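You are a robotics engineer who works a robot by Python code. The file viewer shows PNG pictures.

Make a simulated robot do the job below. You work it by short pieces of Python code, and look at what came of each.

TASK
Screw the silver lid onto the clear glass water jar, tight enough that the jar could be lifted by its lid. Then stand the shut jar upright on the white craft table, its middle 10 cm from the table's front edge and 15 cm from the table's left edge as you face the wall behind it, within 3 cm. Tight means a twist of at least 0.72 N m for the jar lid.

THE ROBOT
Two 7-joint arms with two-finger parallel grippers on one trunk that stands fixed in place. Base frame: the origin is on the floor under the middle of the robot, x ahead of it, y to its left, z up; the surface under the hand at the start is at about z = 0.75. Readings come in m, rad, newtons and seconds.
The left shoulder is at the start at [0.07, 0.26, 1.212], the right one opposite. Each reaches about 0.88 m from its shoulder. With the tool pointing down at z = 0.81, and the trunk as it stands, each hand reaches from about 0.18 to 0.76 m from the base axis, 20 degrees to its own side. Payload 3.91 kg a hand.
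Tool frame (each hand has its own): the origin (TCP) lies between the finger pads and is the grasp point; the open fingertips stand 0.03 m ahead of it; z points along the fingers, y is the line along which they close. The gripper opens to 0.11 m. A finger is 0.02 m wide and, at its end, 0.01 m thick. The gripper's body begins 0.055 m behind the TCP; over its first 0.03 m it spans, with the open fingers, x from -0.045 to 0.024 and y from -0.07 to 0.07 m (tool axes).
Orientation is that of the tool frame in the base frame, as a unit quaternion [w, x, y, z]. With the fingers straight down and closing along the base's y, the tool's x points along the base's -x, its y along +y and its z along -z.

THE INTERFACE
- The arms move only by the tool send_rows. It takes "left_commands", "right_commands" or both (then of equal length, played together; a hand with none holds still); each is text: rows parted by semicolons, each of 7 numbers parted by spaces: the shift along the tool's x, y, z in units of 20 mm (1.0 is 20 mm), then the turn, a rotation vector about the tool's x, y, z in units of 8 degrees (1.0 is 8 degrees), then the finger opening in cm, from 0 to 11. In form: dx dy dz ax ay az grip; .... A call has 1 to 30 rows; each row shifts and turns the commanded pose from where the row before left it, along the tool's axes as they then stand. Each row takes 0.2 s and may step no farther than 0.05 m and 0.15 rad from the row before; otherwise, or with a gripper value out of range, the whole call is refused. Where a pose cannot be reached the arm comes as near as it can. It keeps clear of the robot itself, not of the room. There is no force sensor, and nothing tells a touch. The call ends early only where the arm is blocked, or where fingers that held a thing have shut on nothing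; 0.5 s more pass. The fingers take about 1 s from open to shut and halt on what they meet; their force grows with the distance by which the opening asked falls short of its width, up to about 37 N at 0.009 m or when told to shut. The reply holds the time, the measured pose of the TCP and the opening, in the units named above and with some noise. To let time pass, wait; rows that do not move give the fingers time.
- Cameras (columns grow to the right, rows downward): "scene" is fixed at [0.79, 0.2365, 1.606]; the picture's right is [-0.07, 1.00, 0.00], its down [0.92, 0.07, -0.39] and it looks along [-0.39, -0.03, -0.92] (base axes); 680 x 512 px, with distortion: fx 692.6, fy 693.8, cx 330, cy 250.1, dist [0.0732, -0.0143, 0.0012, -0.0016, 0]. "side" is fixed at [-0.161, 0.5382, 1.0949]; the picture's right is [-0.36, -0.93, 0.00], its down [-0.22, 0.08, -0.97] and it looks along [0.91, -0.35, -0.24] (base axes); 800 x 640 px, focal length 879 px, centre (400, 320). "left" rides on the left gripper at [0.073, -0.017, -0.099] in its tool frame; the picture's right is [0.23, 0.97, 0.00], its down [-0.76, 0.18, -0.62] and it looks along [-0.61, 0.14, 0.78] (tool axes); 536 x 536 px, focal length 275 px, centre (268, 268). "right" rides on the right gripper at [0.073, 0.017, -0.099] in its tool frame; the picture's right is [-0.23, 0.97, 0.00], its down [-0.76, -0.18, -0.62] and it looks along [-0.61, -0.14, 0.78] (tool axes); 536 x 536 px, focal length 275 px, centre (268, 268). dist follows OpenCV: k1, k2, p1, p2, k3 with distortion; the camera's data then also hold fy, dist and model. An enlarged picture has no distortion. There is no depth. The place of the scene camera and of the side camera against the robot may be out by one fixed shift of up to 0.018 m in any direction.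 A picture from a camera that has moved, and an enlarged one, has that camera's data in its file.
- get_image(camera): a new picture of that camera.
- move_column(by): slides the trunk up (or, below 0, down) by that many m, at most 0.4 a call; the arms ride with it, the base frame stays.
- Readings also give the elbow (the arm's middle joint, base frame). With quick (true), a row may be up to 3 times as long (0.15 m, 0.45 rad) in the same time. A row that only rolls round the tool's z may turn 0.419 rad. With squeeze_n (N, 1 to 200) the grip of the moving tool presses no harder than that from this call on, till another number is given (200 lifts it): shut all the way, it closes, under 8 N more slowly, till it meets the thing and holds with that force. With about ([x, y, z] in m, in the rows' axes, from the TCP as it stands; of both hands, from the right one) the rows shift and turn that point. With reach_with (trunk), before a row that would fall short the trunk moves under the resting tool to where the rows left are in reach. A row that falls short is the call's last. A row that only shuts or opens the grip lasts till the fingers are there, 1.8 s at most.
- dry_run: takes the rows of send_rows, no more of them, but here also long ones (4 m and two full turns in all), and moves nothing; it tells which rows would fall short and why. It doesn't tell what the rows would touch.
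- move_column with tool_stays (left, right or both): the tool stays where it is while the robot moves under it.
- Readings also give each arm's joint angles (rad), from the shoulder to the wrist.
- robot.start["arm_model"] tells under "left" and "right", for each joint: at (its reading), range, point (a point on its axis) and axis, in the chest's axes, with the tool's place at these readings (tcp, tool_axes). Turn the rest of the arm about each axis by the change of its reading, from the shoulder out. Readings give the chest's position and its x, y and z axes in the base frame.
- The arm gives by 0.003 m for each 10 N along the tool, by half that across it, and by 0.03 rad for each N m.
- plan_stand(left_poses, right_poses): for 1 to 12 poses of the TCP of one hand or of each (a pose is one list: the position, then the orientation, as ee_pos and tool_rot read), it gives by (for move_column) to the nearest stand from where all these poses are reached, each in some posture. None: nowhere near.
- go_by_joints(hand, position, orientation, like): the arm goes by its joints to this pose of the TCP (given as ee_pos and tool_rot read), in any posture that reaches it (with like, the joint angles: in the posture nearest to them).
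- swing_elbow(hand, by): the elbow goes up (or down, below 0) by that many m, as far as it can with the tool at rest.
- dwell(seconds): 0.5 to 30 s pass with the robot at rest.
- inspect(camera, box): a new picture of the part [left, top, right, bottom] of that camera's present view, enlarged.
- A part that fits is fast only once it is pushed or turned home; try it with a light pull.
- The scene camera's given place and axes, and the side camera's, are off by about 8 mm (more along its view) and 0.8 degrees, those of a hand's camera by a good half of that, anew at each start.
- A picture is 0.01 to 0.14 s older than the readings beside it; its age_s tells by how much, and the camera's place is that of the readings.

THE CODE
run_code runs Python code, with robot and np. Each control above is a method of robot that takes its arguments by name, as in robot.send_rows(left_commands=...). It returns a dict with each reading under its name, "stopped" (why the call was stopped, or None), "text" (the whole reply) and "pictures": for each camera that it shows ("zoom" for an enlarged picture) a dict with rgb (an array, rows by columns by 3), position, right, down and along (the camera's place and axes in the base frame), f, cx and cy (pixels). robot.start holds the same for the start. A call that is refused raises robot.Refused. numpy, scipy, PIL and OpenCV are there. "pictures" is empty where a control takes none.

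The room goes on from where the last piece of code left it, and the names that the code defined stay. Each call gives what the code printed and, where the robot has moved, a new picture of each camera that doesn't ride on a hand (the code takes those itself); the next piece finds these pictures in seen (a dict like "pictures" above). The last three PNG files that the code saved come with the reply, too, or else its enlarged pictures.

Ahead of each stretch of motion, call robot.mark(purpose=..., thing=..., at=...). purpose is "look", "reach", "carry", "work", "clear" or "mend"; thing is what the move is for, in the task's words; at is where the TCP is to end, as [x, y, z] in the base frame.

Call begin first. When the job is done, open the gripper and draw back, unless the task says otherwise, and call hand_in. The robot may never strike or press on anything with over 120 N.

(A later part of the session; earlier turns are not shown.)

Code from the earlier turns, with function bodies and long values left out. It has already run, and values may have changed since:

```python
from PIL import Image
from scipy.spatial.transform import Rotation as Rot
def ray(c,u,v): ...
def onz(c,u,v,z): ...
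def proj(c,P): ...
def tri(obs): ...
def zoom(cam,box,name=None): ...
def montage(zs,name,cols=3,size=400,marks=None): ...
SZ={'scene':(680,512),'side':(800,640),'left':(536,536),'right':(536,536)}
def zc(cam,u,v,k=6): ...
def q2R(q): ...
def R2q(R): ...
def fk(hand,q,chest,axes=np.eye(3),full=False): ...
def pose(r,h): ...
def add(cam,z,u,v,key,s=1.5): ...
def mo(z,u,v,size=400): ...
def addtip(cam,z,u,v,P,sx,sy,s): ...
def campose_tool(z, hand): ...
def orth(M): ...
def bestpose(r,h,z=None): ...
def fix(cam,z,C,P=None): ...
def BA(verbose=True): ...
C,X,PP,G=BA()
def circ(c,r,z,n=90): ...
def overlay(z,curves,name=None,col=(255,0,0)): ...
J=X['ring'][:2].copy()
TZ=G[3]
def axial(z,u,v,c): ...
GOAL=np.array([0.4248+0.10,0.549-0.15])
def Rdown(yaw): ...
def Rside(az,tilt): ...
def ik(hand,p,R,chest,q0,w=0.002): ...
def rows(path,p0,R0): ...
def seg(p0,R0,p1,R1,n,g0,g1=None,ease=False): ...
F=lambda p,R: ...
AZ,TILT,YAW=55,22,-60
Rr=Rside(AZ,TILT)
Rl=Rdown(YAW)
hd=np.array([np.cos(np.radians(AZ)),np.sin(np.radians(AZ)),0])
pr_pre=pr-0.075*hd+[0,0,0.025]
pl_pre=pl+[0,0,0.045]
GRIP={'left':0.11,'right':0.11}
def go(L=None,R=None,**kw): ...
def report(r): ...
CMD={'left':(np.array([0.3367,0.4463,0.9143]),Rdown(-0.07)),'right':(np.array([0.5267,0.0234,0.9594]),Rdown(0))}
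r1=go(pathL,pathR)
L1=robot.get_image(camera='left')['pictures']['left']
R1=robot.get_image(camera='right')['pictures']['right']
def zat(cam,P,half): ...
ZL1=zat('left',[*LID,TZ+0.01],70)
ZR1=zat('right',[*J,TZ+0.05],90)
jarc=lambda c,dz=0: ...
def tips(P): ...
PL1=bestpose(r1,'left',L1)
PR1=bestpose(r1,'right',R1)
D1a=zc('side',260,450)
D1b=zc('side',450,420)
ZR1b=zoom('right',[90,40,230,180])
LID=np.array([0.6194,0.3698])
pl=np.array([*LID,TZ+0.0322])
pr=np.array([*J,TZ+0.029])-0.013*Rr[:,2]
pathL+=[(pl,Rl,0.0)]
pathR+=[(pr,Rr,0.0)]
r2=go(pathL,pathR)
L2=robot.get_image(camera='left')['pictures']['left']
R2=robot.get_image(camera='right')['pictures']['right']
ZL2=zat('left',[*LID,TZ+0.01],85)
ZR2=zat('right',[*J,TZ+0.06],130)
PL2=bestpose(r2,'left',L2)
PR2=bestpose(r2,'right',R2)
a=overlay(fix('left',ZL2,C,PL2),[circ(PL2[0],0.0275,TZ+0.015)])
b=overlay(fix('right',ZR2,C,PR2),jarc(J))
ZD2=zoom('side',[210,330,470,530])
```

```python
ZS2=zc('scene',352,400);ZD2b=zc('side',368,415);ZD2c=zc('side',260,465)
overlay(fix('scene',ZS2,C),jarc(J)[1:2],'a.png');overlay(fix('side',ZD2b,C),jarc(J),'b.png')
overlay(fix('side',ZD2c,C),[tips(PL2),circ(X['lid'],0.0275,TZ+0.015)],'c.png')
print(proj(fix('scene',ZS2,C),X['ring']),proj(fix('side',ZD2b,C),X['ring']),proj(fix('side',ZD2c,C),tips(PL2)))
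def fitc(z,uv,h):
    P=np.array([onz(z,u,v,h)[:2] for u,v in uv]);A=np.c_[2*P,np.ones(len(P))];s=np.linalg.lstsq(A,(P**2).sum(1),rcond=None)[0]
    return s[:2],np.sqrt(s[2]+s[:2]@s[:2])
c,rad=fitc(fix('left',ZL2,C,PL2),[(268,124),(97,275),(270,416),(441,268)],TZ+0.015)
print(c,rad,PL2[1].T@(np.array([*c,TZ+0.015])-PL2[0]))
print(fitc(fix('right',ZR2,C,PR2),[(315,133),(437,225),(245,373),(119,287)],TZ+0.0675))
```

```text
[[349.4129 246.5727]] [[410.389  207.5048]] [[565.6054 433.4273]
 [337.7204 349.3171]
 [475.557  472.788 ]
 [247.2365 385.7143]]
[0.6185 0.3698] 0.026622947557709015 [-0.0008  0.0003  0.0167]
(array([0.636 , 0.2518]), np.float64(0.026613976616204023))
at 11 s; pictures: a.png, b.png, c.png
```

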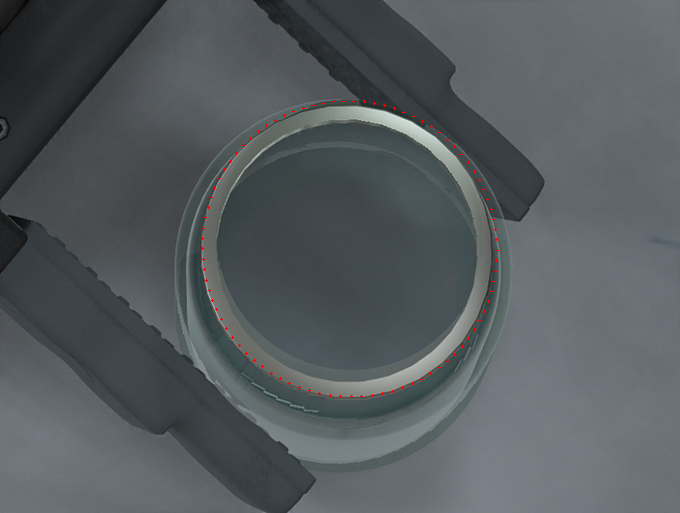

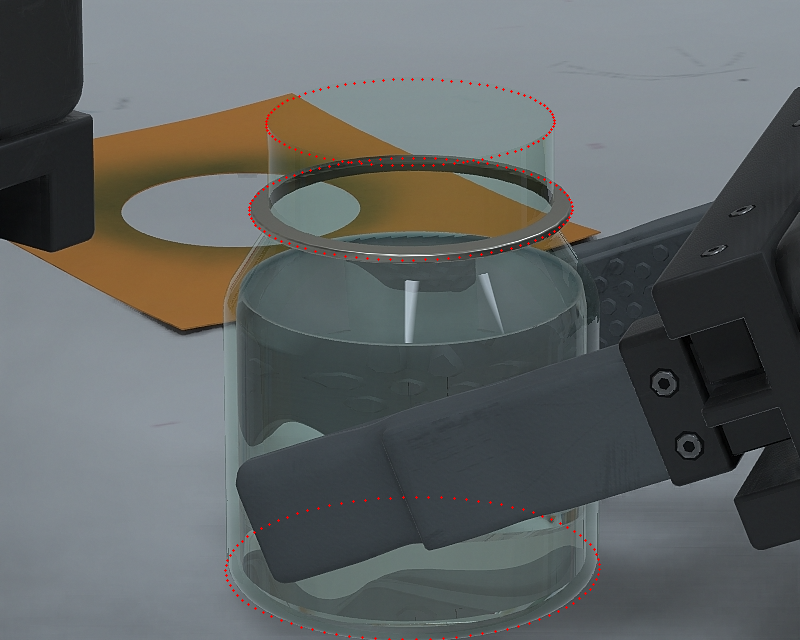

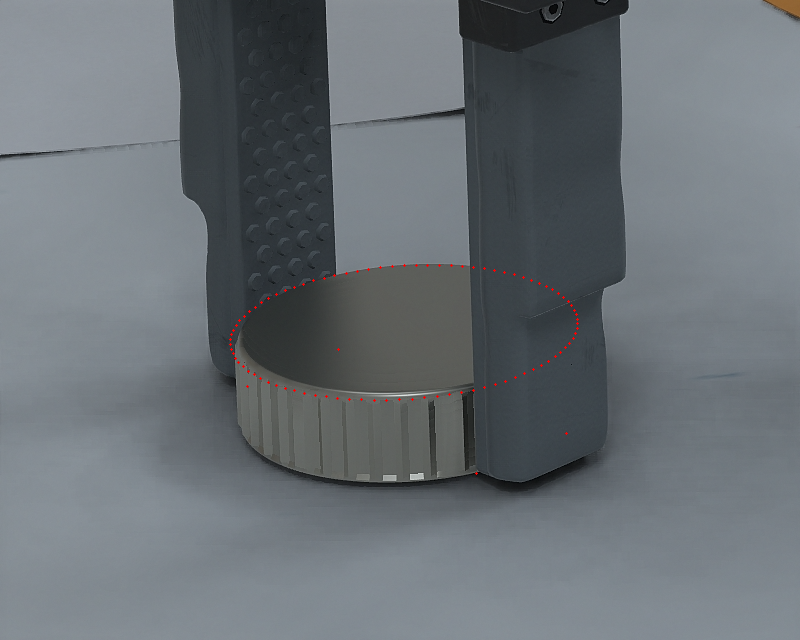

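```python
J=np.array([0.6352,0.2528]);OFF=np.array([-0.0008,0,0])
s=fix('scene',seen['scene'],C);d=fix('side',seen['side'],C)
Xc,e=tri([(s,279,341),(d,457,314)]);print('cam housing centre',Xc,e,np.linalg.norm(Xc[:2]-J))
p0=CMD['left'][0].copy();CMD['left']=(p0+[-0.0012,0.0003,-0.0007],Rl);p0=CMD['left'][0]
ph=np.array([*J,TZ+0.0827+0.0315+0.006])-Rl@OFF
def bez(P,n):
    out=[]
    for i in range(1,n+1):
        s=i/n;s=0.5*s+0.5*(3*s*s-2*s**3)
        out.append((1-s)**3*P[0]+3*s*(1-s)**2*P[1]+3*s*s*(1-s)*P[2]+s**3*P[3])
    return out
pts=bez([p0,p0+[0,0,0.11],ph+[0,0.0,0.04],ph],10)
for p in pts: print(p,round(np.linalg.norm(p[:2]-J),3),round(p[2]-0.0315-TZ,3))
pathL=[(p,Rl,0.0) for p in pts]
pz=ph-[0,0,0.016]
turn=[(pz,Rdown(YAW-15*i),0.0) for i in range(0,23)]
print(robot.dry_run(left_commands=rows(pathL+turn[::2],*CMD['left']))['text'])
robot.mark(purpose='carry',thing='silver lid',at=[float(v) for v in ph])
r3=go(pathL);print(r3['text'])
L3=robot.get_image(camera='left')['pictures']['left'];R3=robot.get_image(camera='right')['pictures']['right']
PL3=bestpose(r3,'left',L3);PR3=bestpose(r3,'right',R3)
hb=PL3[0][2]-0.0315
ZR3=zoom('right',[120,0,380,260]);ZD3=zc('side',368,385)
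ZL3=zoom('left',[180,130,360,310])
lidc=[circ(J,0.0272,hb),circ(J,0.0272,hb+0.015)]
a=overlay(fix('right',ZR3,C,PR3),jarc(J)[:2]+lidc);b=overlay(fix('left',ZL3,C,PL3),jarc(J)[:2]+lidc)
Image.fromarray(np.hstack([a,b])).save('a.png')
overlay(fix('side',ZD3,C),jarc(J)[:2]+lidc,'b.png')
```

```text
cam housing centre [0.5997 0.1728 0.9033] [np.float64(0.0007293225350897991), np.float64(0.0007293225350899507)] 0.0874735033852927
[0.6184 0.3687 0.8017] 0.117 0.02
[0.6192 0.3628 0.8256] 0.111 0.044
[0.6209 0.3508 0.8491] 0.099 0.067
[0.6235 0.333  0.8687] 0.081 0.087
[0.6265 0.3118 0.8823] 0.06 0.101
[0.6295 0.2906 0.8888] 0.038 0.107
[0.6321 0.2728 0.889 ] 0.02 0.107
[0.6338 0.2608 0.8844] 0.008 0.103
[0.6346 0.2549 0.8773] 0.002 0.096
[0.6348 0.2535 0.8704] 0.001 0.089
every row is in reach
t 13.3 stopped None chest [-0.0003, 0.0009, 1.0616]
left [0.6344 0.2531 0.8701] err mm [-0.3543 -0.4193 -0.2719] rot [ 0.0009  0.0045 -0.0025] open 0.0525 q [1.99, -0.328, 2.286, 1.251, 1.145, 0.555, 2.765]
right [0.6293 0.2436 0.7836] err mm [ 1.5027  0.3601 -0.3758] rot [-0.0014  0.0015  0.0003] open 0.0613 q [1.225, -0.129, -1.672, 1.11, -0.112, -0.346, -1.744]
t: 13.3
left_ee_pos: [0.6348, 0.2526, 0.8701]
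left_tool_rot: [-0.002, 0.501, 0.865, -0.001]
left_opening: 0.0525
left_joint angles: [1.99, -0.328, 2.286, 1.251, 1.145, 0.555, 2.765]
left_elbow: [0.4095, 0.1602, 1.1932]
right_ee_pos: [0.6294, 0.2433, 0.7832]
right_tool_rot: [-0.258, 0.736, 0.383, 0.495]
right_opening: 0.0613
right_joint angles: [1.225, -0.129, -1.672, 1.11, -0.112, -0.346, -1.744]
right_elbow: [0.4169, -0.18, 0.9329]
left joints allow a turn about the tool's z of: [5.934, -0.349]
trunk travel left (down, up): [-0.572, 0.368]
chest position: [-0.0003, 0.0009, 1.0616]
chest axes: [[1.0, 0.0, -0.0002], [0.0, 1.0, -0.0002], [0.0002, 0.0002, 1.0]]
at 13 s; pictures: scene, side, a.png, b.png
```

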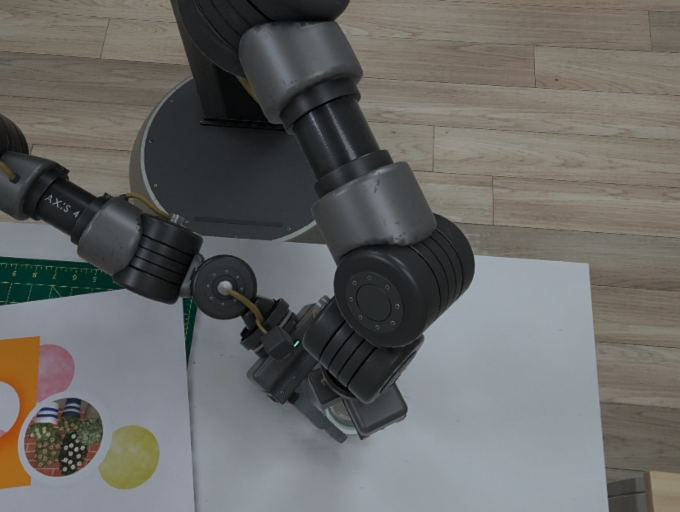

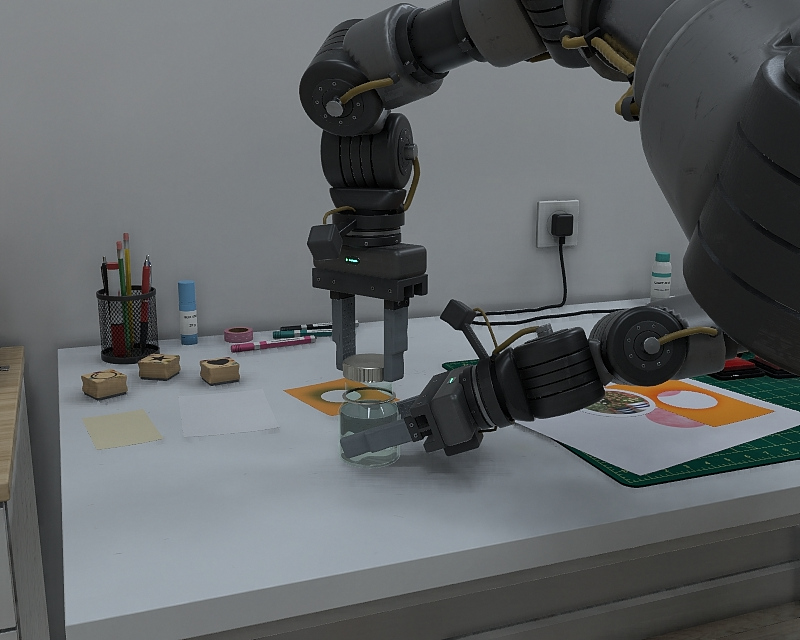

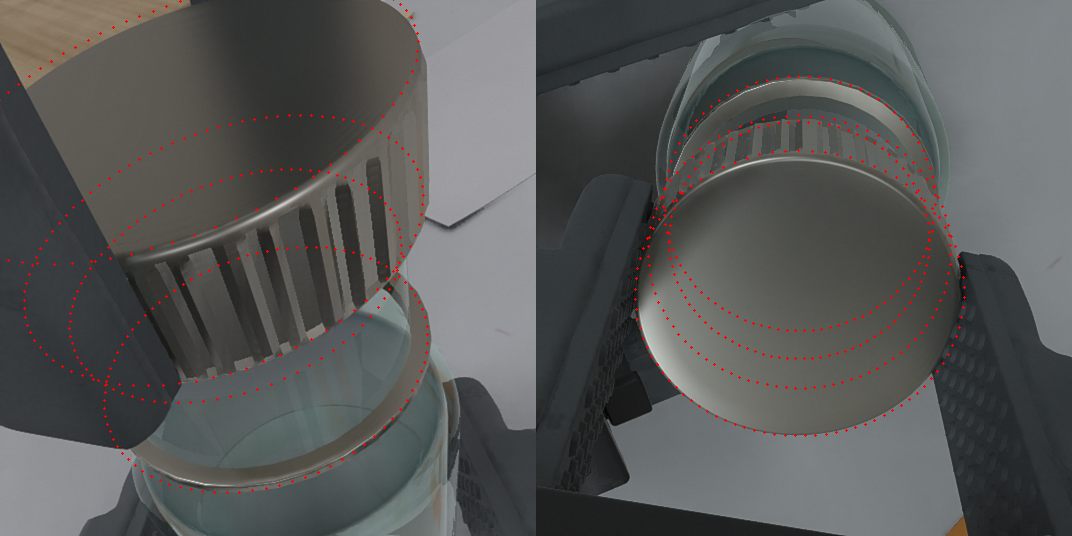

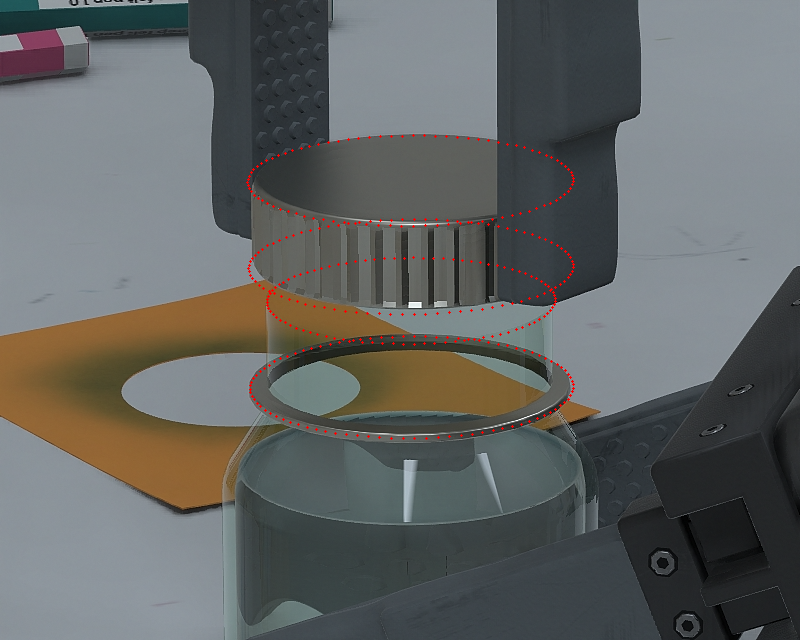

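```python
p0=CMD['left'][0];p1=p0+[0.0003,0.0005,-0.017]
robot.mark(purpose='carry',thing='silver lid',at=[float(v) for v in p1])
r4=go(seg(p0,Rl,p1,Rl,5,0.0,ease=True))
def look(r,tag=''):
    L=robot.get_image(camera='left')['pictures']['left'];R=robot.get_image(camera='right')['pictures']['right']
    Pl=bestpose(r,'left',L);Pr=bestpose(r,'right',R)
    hb=CMD['left'][0][2]-0.0318
    ZR=zoom('right',[120,20,380,280]);ZD=zc('side',368,400);ZL=zoom('left',[180,130,360,310])
    lidc=[circ(J,0.0272,hb),circ(J,0.0272,hb+0.015)]
    Image.fromarray(np.hstack([ZR['rgb'],ZL['rgb']])).save('a.png')
    overlay(fix('side',ZD,C),jarc(J)[1:2]+lidc,'b.png')
    print('commanded lid bottom',hb-TZ,'tcp',Pl[0],Pr[0])
    return ZR,ZL,ZD
V4=look(r4)
```

```text
t 14.6 stopped None chest [-0.0006, 0.0006, 1.0616]
left [0.6349 0.2537 0.855 ] err mm [-0.1573 -0.2696  1.6615] rot [ 0.0016  0.0034 -0.0039] open 0.0525 q [1.963, -0.33, 2.285, 1.253, 1.126, 0.531, 2.754]
right [0.6289 0.2429 0.7835] err mm [ 1.1104 -0.4327 -0.5348] rot [-0.0027  0.0044  0.0002] open 0.0613 q [1.225, -0.127, -1.67, 1.112, -0.117, -0.346, -1.742]
commanded lid bottom 0.07139999999999991 tcp [0.635  0.2535 0.8553] [0.629  0.2426 0.7835]
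at 15 s; pictures: scene, side, a.png, b.png
```

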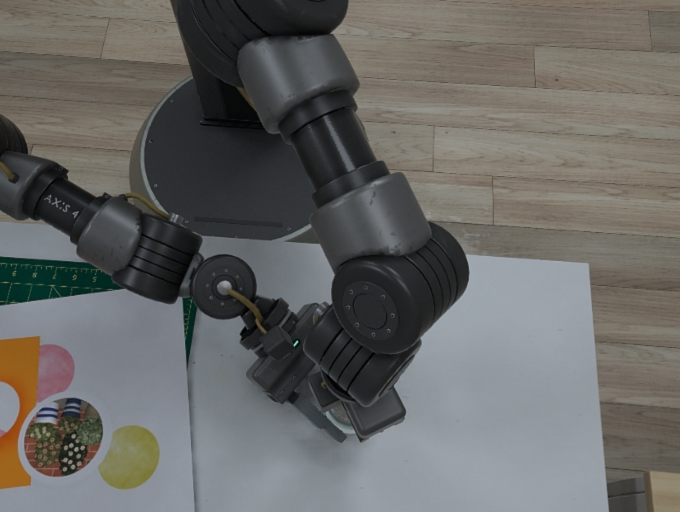

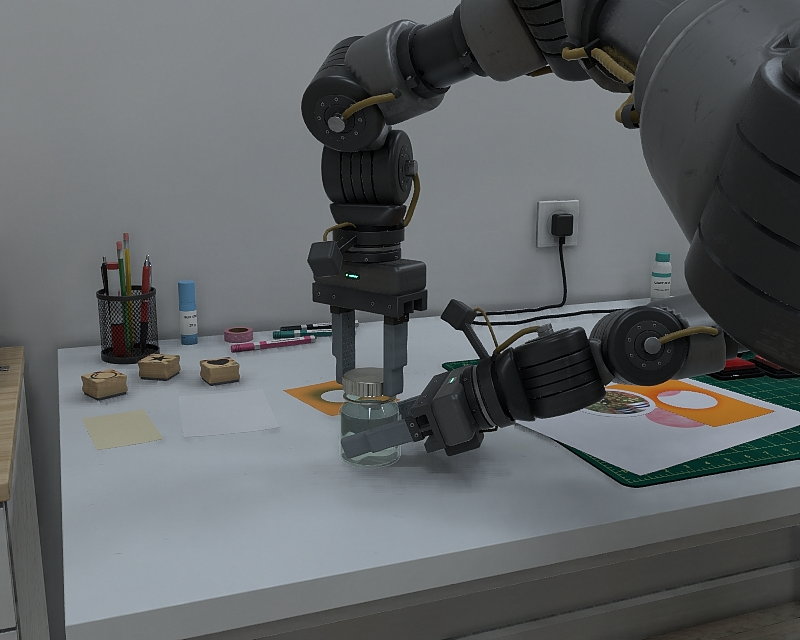

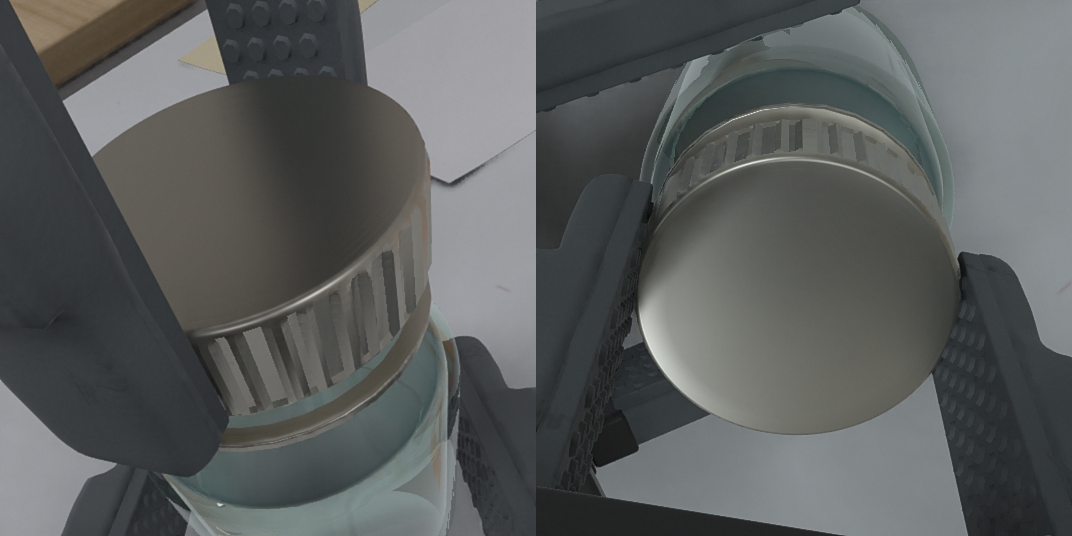

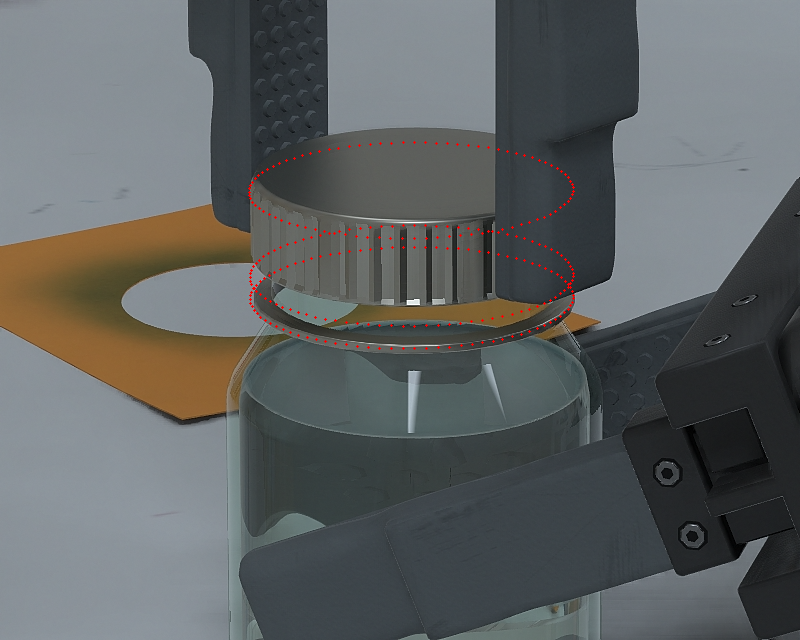

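```python
yaw=YAW
def screw(deg,n,dz):
    global yaw
    p0,R0=CMD['left'];c=p0+R0@OFF;path=[]
    for i in range(1,n+1):
        R=Rdown(yaw-deg*i/n);path.append((c-R@OFF+[0,0,dz*i/n],R,0.0))
    t=robot.dry_run(left_commands=rows(path,p0,R0))['text'];print(t)
    if 'every row' not in t: return None
    r=go(path);yaw-=deg
    print([l for l in r['text'].split('\n') if 'allow' in l or 'short' in l]);return r
robot.mark(purpose='work',thing='silver lid',at=[float(v) for v in CMD['left'][0]-[0,0,0.002]])
r5=screw(220,14,-0.002)
V5=look(r5)
```

```text
every row is in reach
t 17.8 stopped None chest [-0.0003, 0.0006, 1.0615]
left [0.6356 0.2514 0.853 ] err mm [ 0.2521 -1.068   1.6205] rot [-0.0007 -0.0038  0.0053] open 0.0525 q [1.904, -0.365, 2.138, 1.218, 1.255, 0.438, -1.005]
right [0.6289 0.2434 0.7836] err mm [ 1.041   0.1508 -0.4546] rot [-0.0007  0.0036  0.0012] open 0.0613 q [1.225, -0.129, -1.672, 1.112, -0.113, -0.347, -1.742]
["left joints allow a turn about the tool's z of: [2.094, -4.189]"]
commanded lid bottom 0.0693999999999999 tcp [0.6353 0.2515 0.853 ] [0.6288 0.2435 0.7831]
at 18 s; pictures: scene, side, a.png, b.png
```

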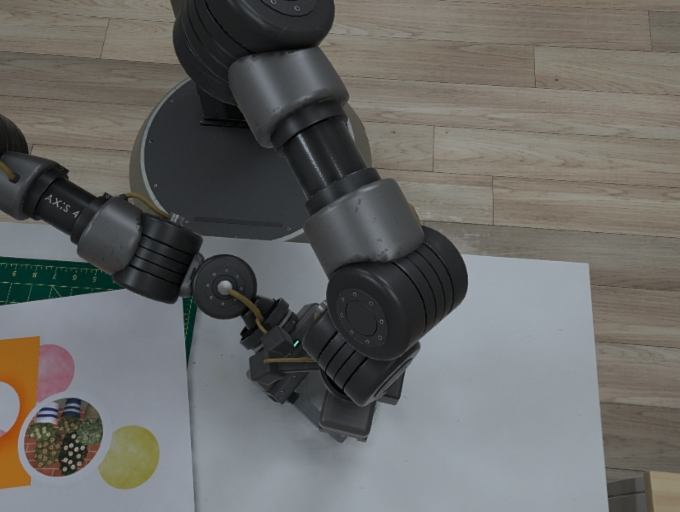

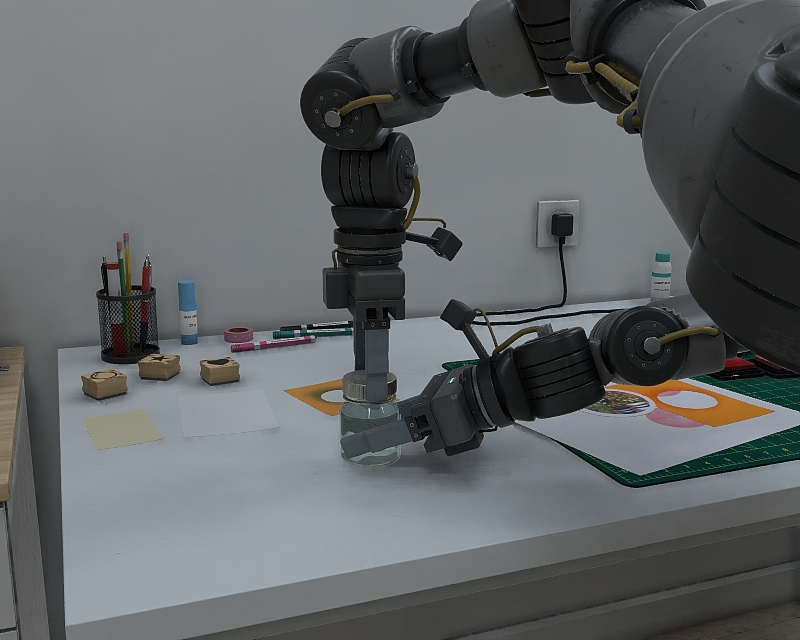

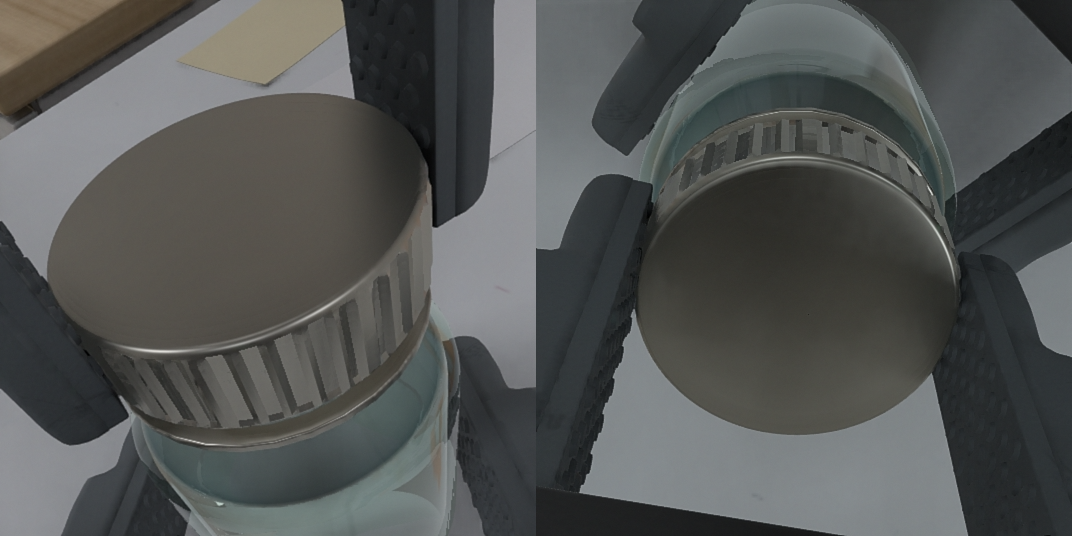

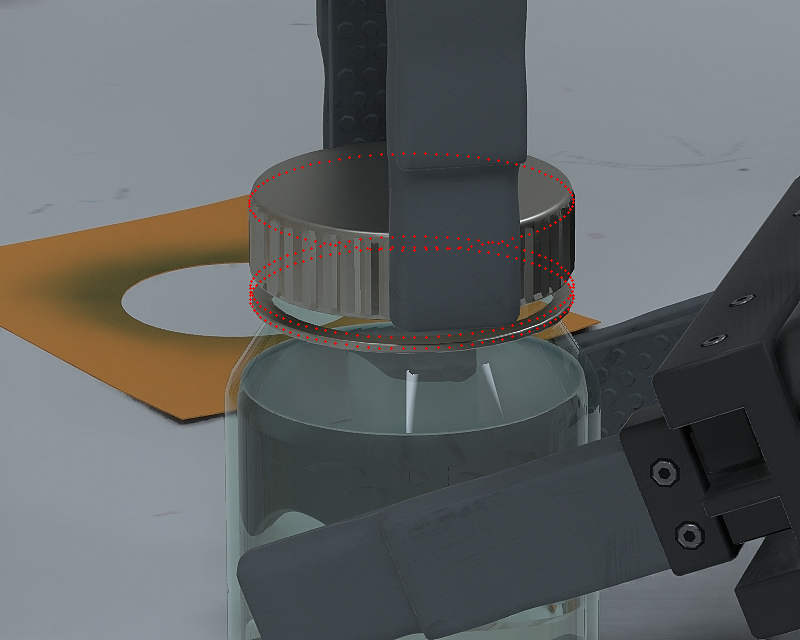

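```python
r6=screw(60,5,-0.0005)
V6=look(r6)
```

```text
every row is in reach
t 19.3 stopped None chest [-0.0003, 0.0007, 1.0617]
left [0.6357 0.2524 0.8522] err mm [ 0.9983 -0.5942  1.3714] rot [-0.0031 -0.0014  0.0409] open 0.0525 q [1.904, -0.36, 2.143, 1.215, 1.253, 0.443, -2.018]
right [0.6293 0.2433 0.7832] err mm [ 1.5129  0.0139 -0.8041] rot [-0.0043  0.001  -0.0443] open 0.0615 q [1.218, -0.134, -1.67, 1.122, -0.105, -0.407, -1.737]
["left joints allow a turn about the tool's z of: [1.047, -5.236]"]
commanded lid bottom 0.06889999999999996 tcp [0.6356 0.2523 0.8525] [0.6292 0.2433 0.7831]
at 19 s; pictures: scene, side, a.png, b.png
```

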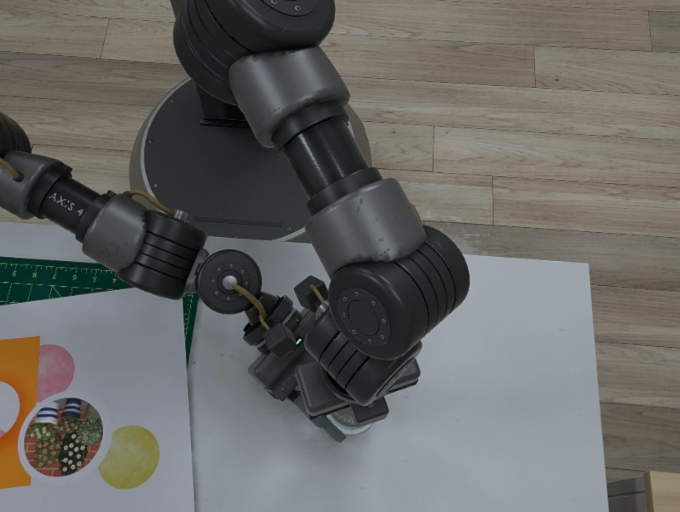

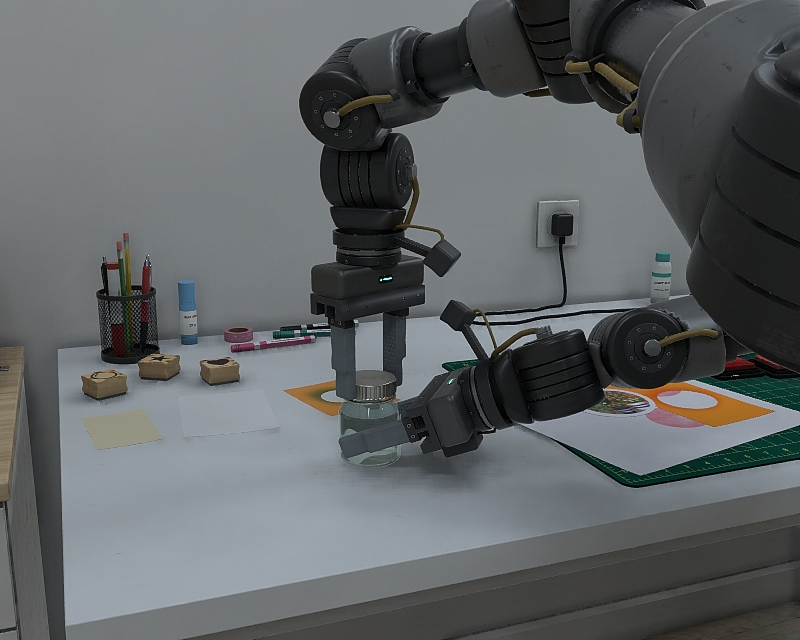

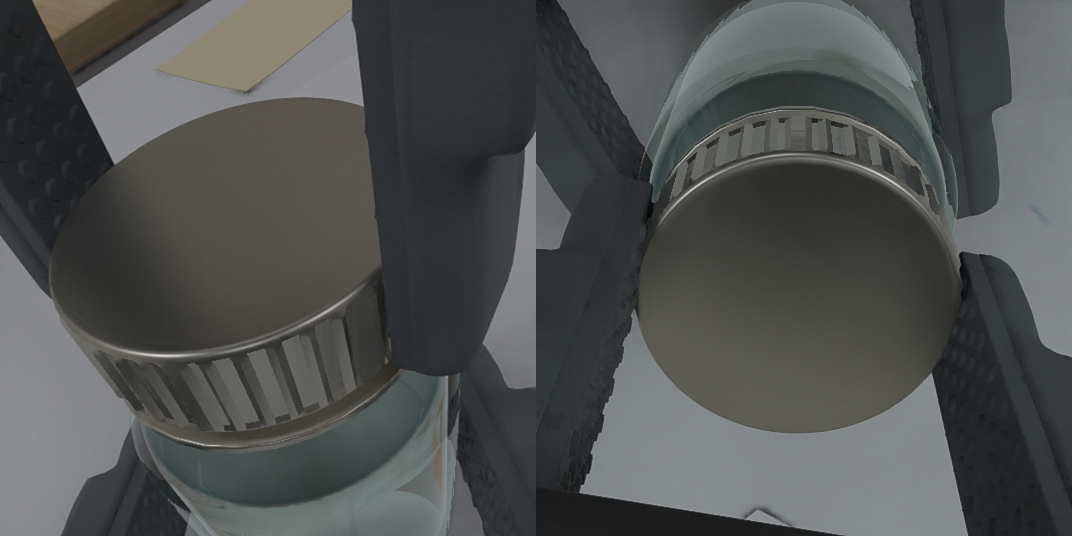

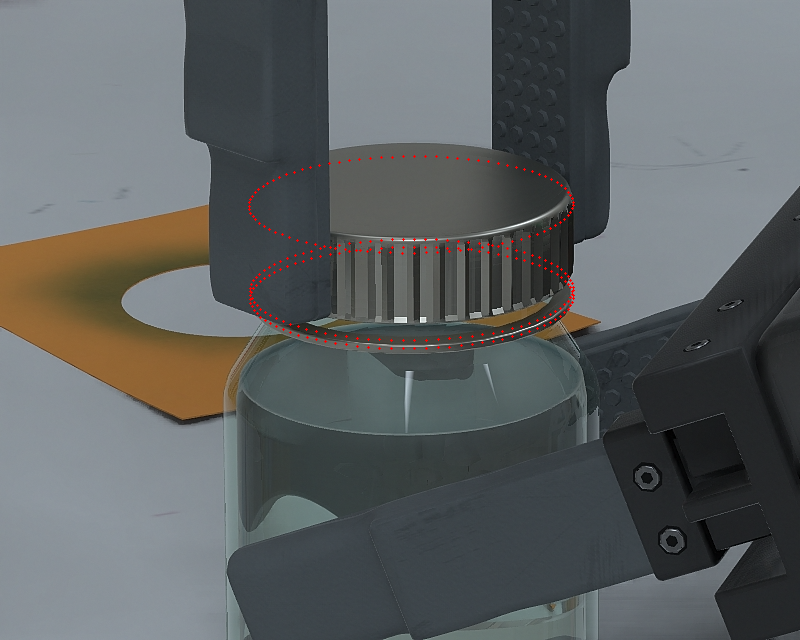

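```python
lag={}
for h in('left','right'):
    z=robot.get_image(camera=h)['pictures'][h];p,R=campose_tool(z,h);lag[h]=Rot.from_matrix(R@CMD[h][1].T).as_rotvec()[2]
print(lag)
if lag['left']>0.034 and lag['right']<-0.034:
    p0=CMD['right'][0];pe=p0-0.12*hd+[0,0,0.07]
    pathR=[(p0,Rr,0.092)]+[(p,Rr,0.092) for p in bez([p0,p0-0.05*hd+[0,0,0.012],pe+0.03*hd-[0,0,0.03],pe],7)]
    t=robot.dry_run(right_commands=rows(pathR,*CMD['right']))['text'];print(t)
    if 'every row' in t:
        robot.mark(purpose='clear',thing='glass water jar',at=[float(v) for v in pe])
        r7=go(R=pathR)
        overlay(fix('side',zc('side',368,420),C),jarc(J)[1:],'b.png')
```

```text
{'left': np.float64(0.04212800745438164), 'right': np.float64(-0.04280500074529916)}
every row is in reach
t 21.8 stopped None chest [-0.0004, 0.0007, 1.0618]
left [0.6348 0.2524 0.8517] err mm [ 0.0963 -0.6429  0.8022] rot [-0.0031  0.004   0.0005] open 0.0522 q [1.899, -0.358, 2.136, 1.21, 1.264, 0.443, -2.053]
right [0.5565 0.144  0.8541] err mm [-2.4782 -0.9928  0.0396] rot [-0.0032  0.0022  0.0015] open 0.0924 q [1.321, 0.204, -1.625, 1.773, -0.239, -0.654, -1.609]
at 22 s; pictures: scene, side, b.png
```

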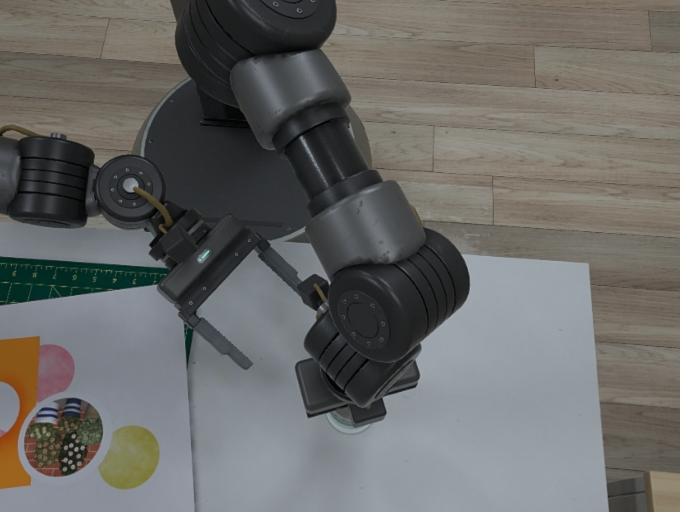

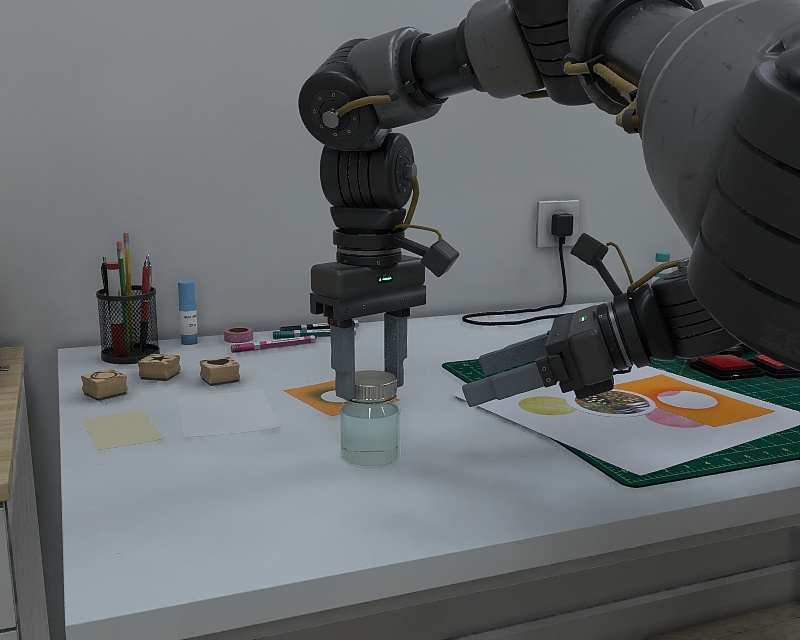

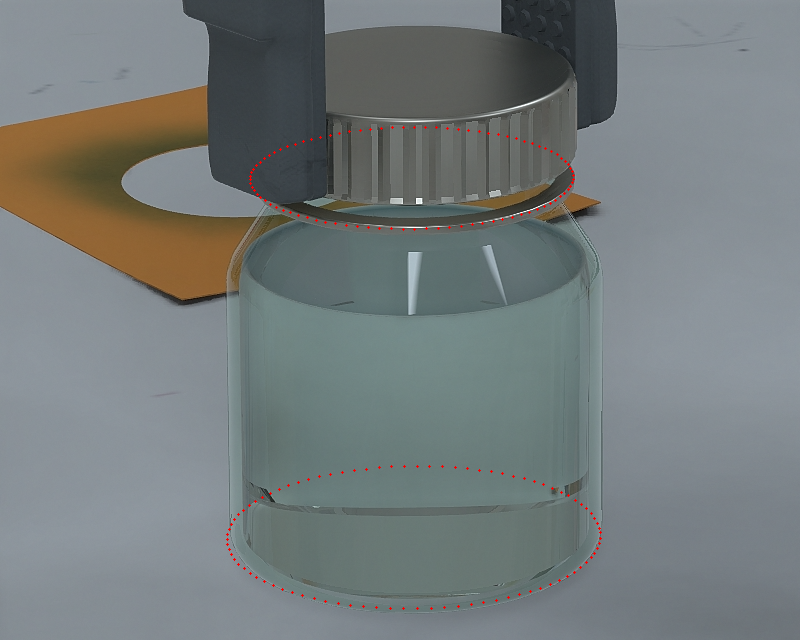

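```python
pA,RA=CMD['left'][0].copy(),CMD['left'][1].copy()
p1=pA+[0,0,0.013]
robot.mark(purpose='carry',thing='shut jar',at=[float(v) for v in p1])
r8=go(seg(pA,RA,p1,RA,3,0.0,ease=True))
overlay(fix('side',zc('side',368,415),C),jarc(J,0.012)[1:],'b.png')
```

```text
t 22.9 stopped None chest [0.0001, 0.0009, 1.0618]
left [0.6357 0.2543 0.8623] err mm [ 0.9886  1.2491 -1.5036] rot [-0.0031 -0.0012 -0.0006] open 0.0522 q [1.916, -0.356, 2.131, 1.206, 1.278, 0.45, -2.049]
right [0.5575 0.1439 0.8533] err mm [-1.4937 -1.0478 -0.7265] rot [-0.0038  0.0034  0.0013] open 0.0924 q [1.321, 0.204, -1.625, 1.772, -0.241, -0.653, -1.607]
at 23 s; pictures: scene, side, b.png
```

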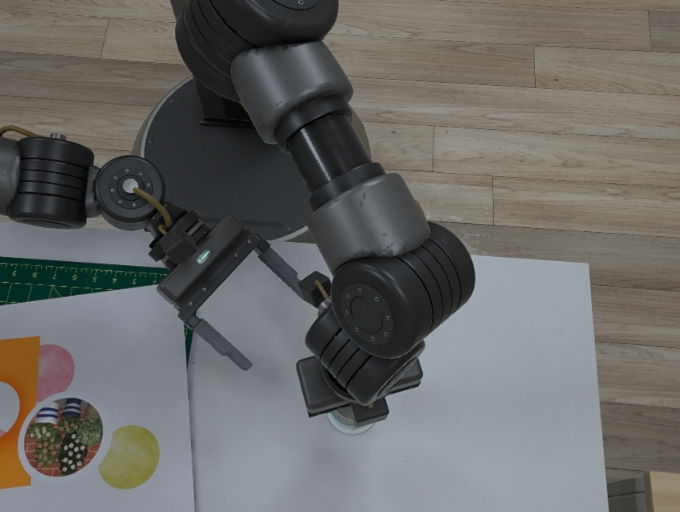

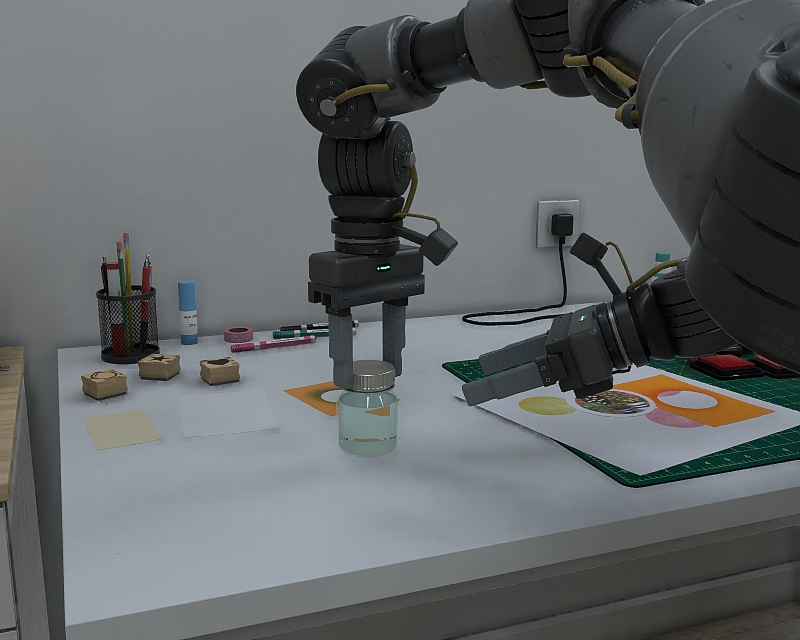

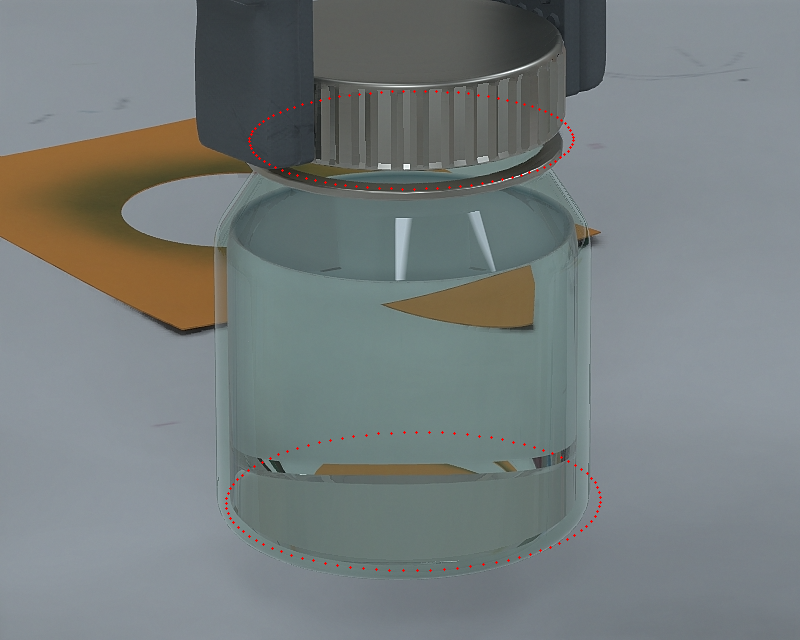

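```python
p0=CMD['left'][0];pg=np.array([*GOAL,pA[2]+0.0003])-RA@OFF
dv=pg-p0;dv[2]=0
pts=bez([p0,p0+0.2*dv+[0,0,0.02],pg+[0,0,0.045],pg+[0,0,0.003]],11)+[pg]
pathL=[(p,RA,0.0) for p in pts]
up=[(pg+[0,0,0.03*i],RA,0.085) for i in range(1,5)]
t=robot.dry_run(left_commands=rows(pathL+up,*CMD['left']))['text'];print(t)
if 'every row' in t:
    robot.mark(purpose='carry',thing='shut jar',at=[float(v) for v in pg])
    r9=go(pathL)
    overlay(fix('side',zat('side',[*GOAL,TZ+0.042],70),C),jarc(GOAL)[1:],'b.png')
```

```text
every row is in reach
t 25.6 stopped None chest [-0.0002, 0.0008, 1.0615]
left [0.5251 0.3992 0.8525] err mm [1.0139 0.4942 1.3971] rot [-0.002  -0.0014  0.0002] open 0.0522 q [1.962, -0.246, 2.014, 1.731, 1.175, 0.318, -2.686]
right [0.5576 0.1439 0.8543] err mm [-1.365  -1.0579  0.2836] rot [-0.0024  0.0013  0.0008] open 0.0924 q [1.323, 0.204, -1.623, 1.772, -0.241, -0.653, -1.607]
at 26 s; pictures: scene, side, b.png
```

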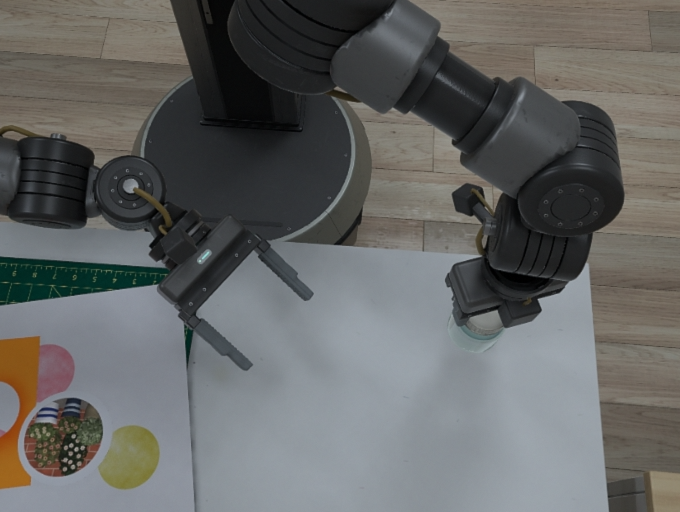

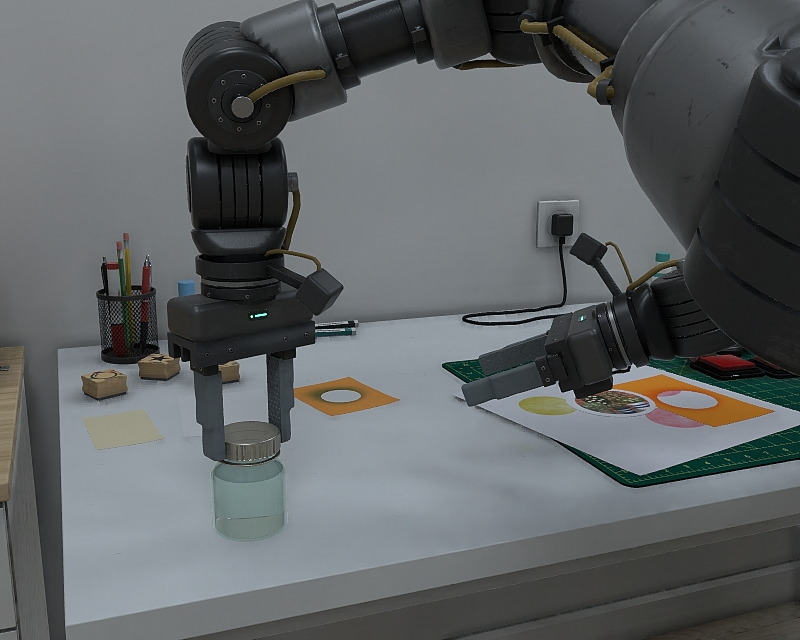

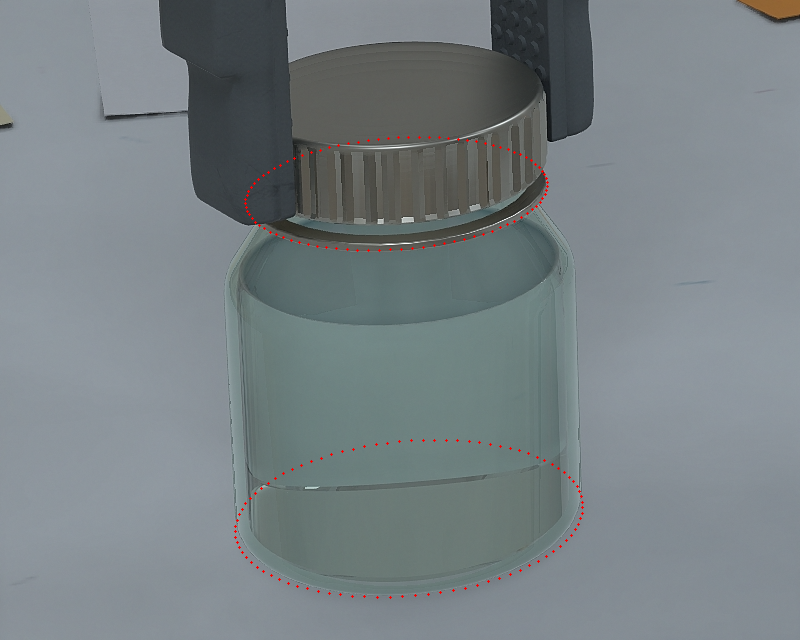

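```python
pe=pg+[-0.03,0,0.12]
pathL=[(pg,RA,0.085)]+[(p,RA,0.085) for p in bez([pg,pg+[0,0,0.05],pe+[0.015,0,-0.03],pe],6)]
t=robot.dry_run(left_commands=rows(pathL,*CMD['left']))['text'];print(t)
if 'every row' in t:
    robot.mark(purpose='clear',thing='shut jar',at=[float(v) for v in pe])
    r10=go(pathL)
    cs=jarc(GOAL)[2:]+[circ(GOAL,0.0272,TZ+0.0865)]
    overlay(fix('side',zat('side',[*GOAL,TZ+0.042],70),C),cs,'b.png')
    edges=[np.array([[0.4248,y,TZ] for y in np.linspace(0.3,0.549,40)]),np.array([[x,0.549,TZ] for x in np.linspace(0.4248,0.65,40)])]
    overlay(fix('scene',zoom('scene',[420,230,620,380]),C),cs+edges,'a.png')
```

```text
every row is in reach
t 28.0 stopped None chest [-0.0003, 0.0009, 1.0615]
left [0.4932 0.3992 0.9726] err mm [-0.8648  0.492   1.4682] rot [-0.0008 -0.0019  0.0006] open 0.0855 q [2.234, -0.267, 1.974, 1.82, 1.208, 0.564, -2.747]
right [0.5573 0.144  0.8538] err mm [-1.712  -0.9682 -0.1834] rot [-0.0028  0.0029  0.0011] open 0.0924 q [1.321, 0.204, -1.623, 1.772, -0.241, -0.653, -1.607]
at 28 s; pictures: scene, side, b.png, a.png
```

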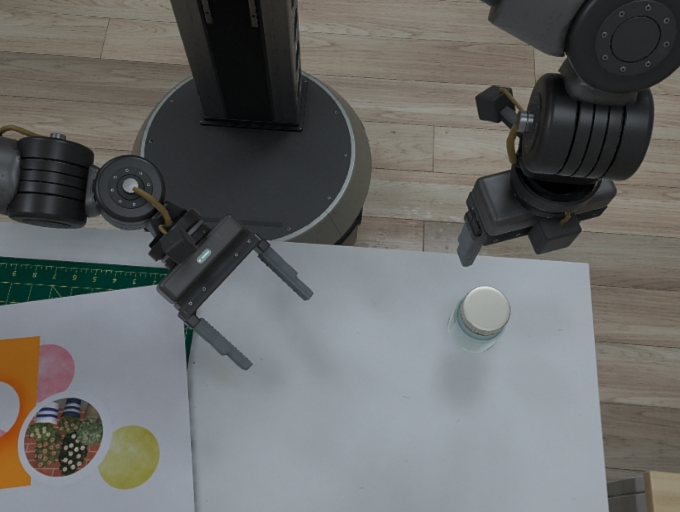

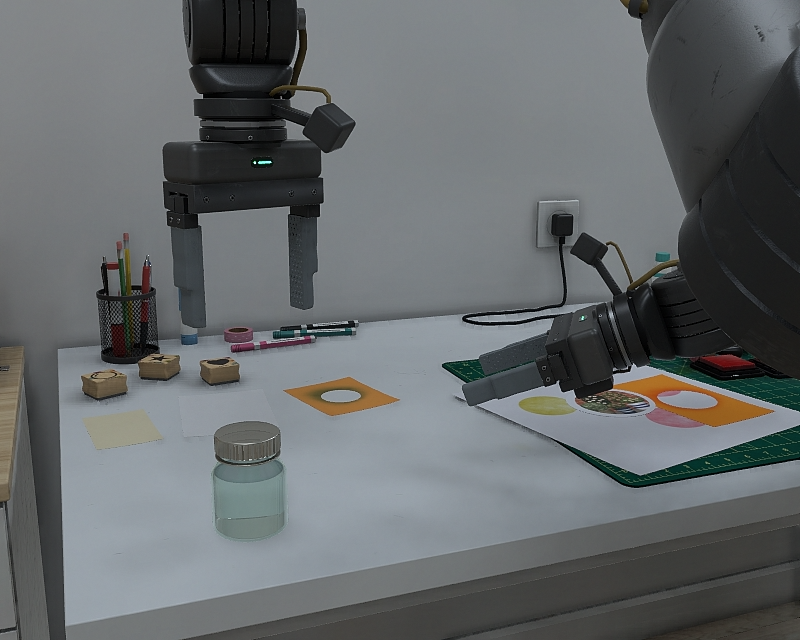

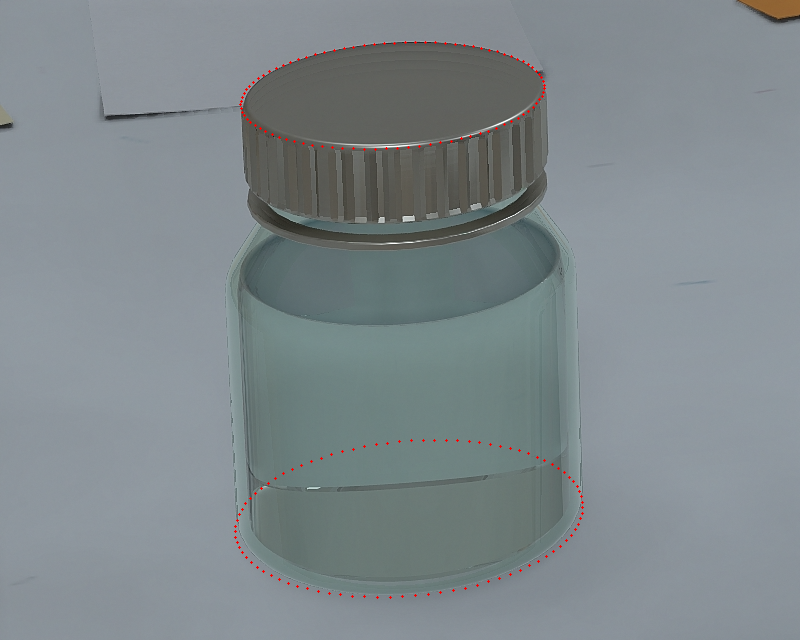

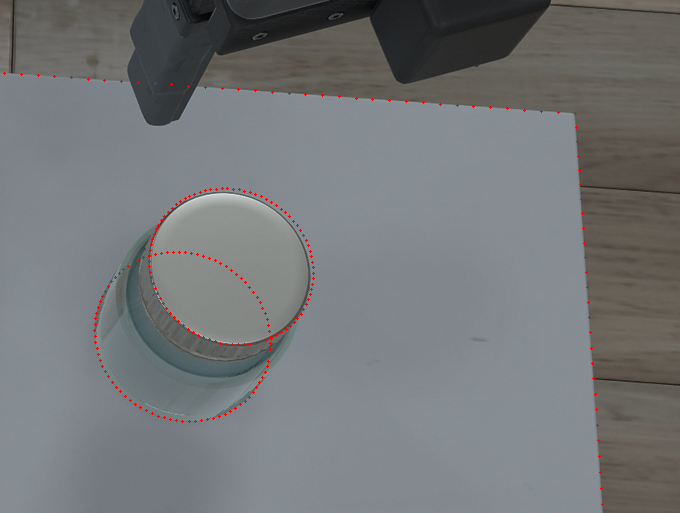

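Request:
hand_in()

```text
Handed in.
```

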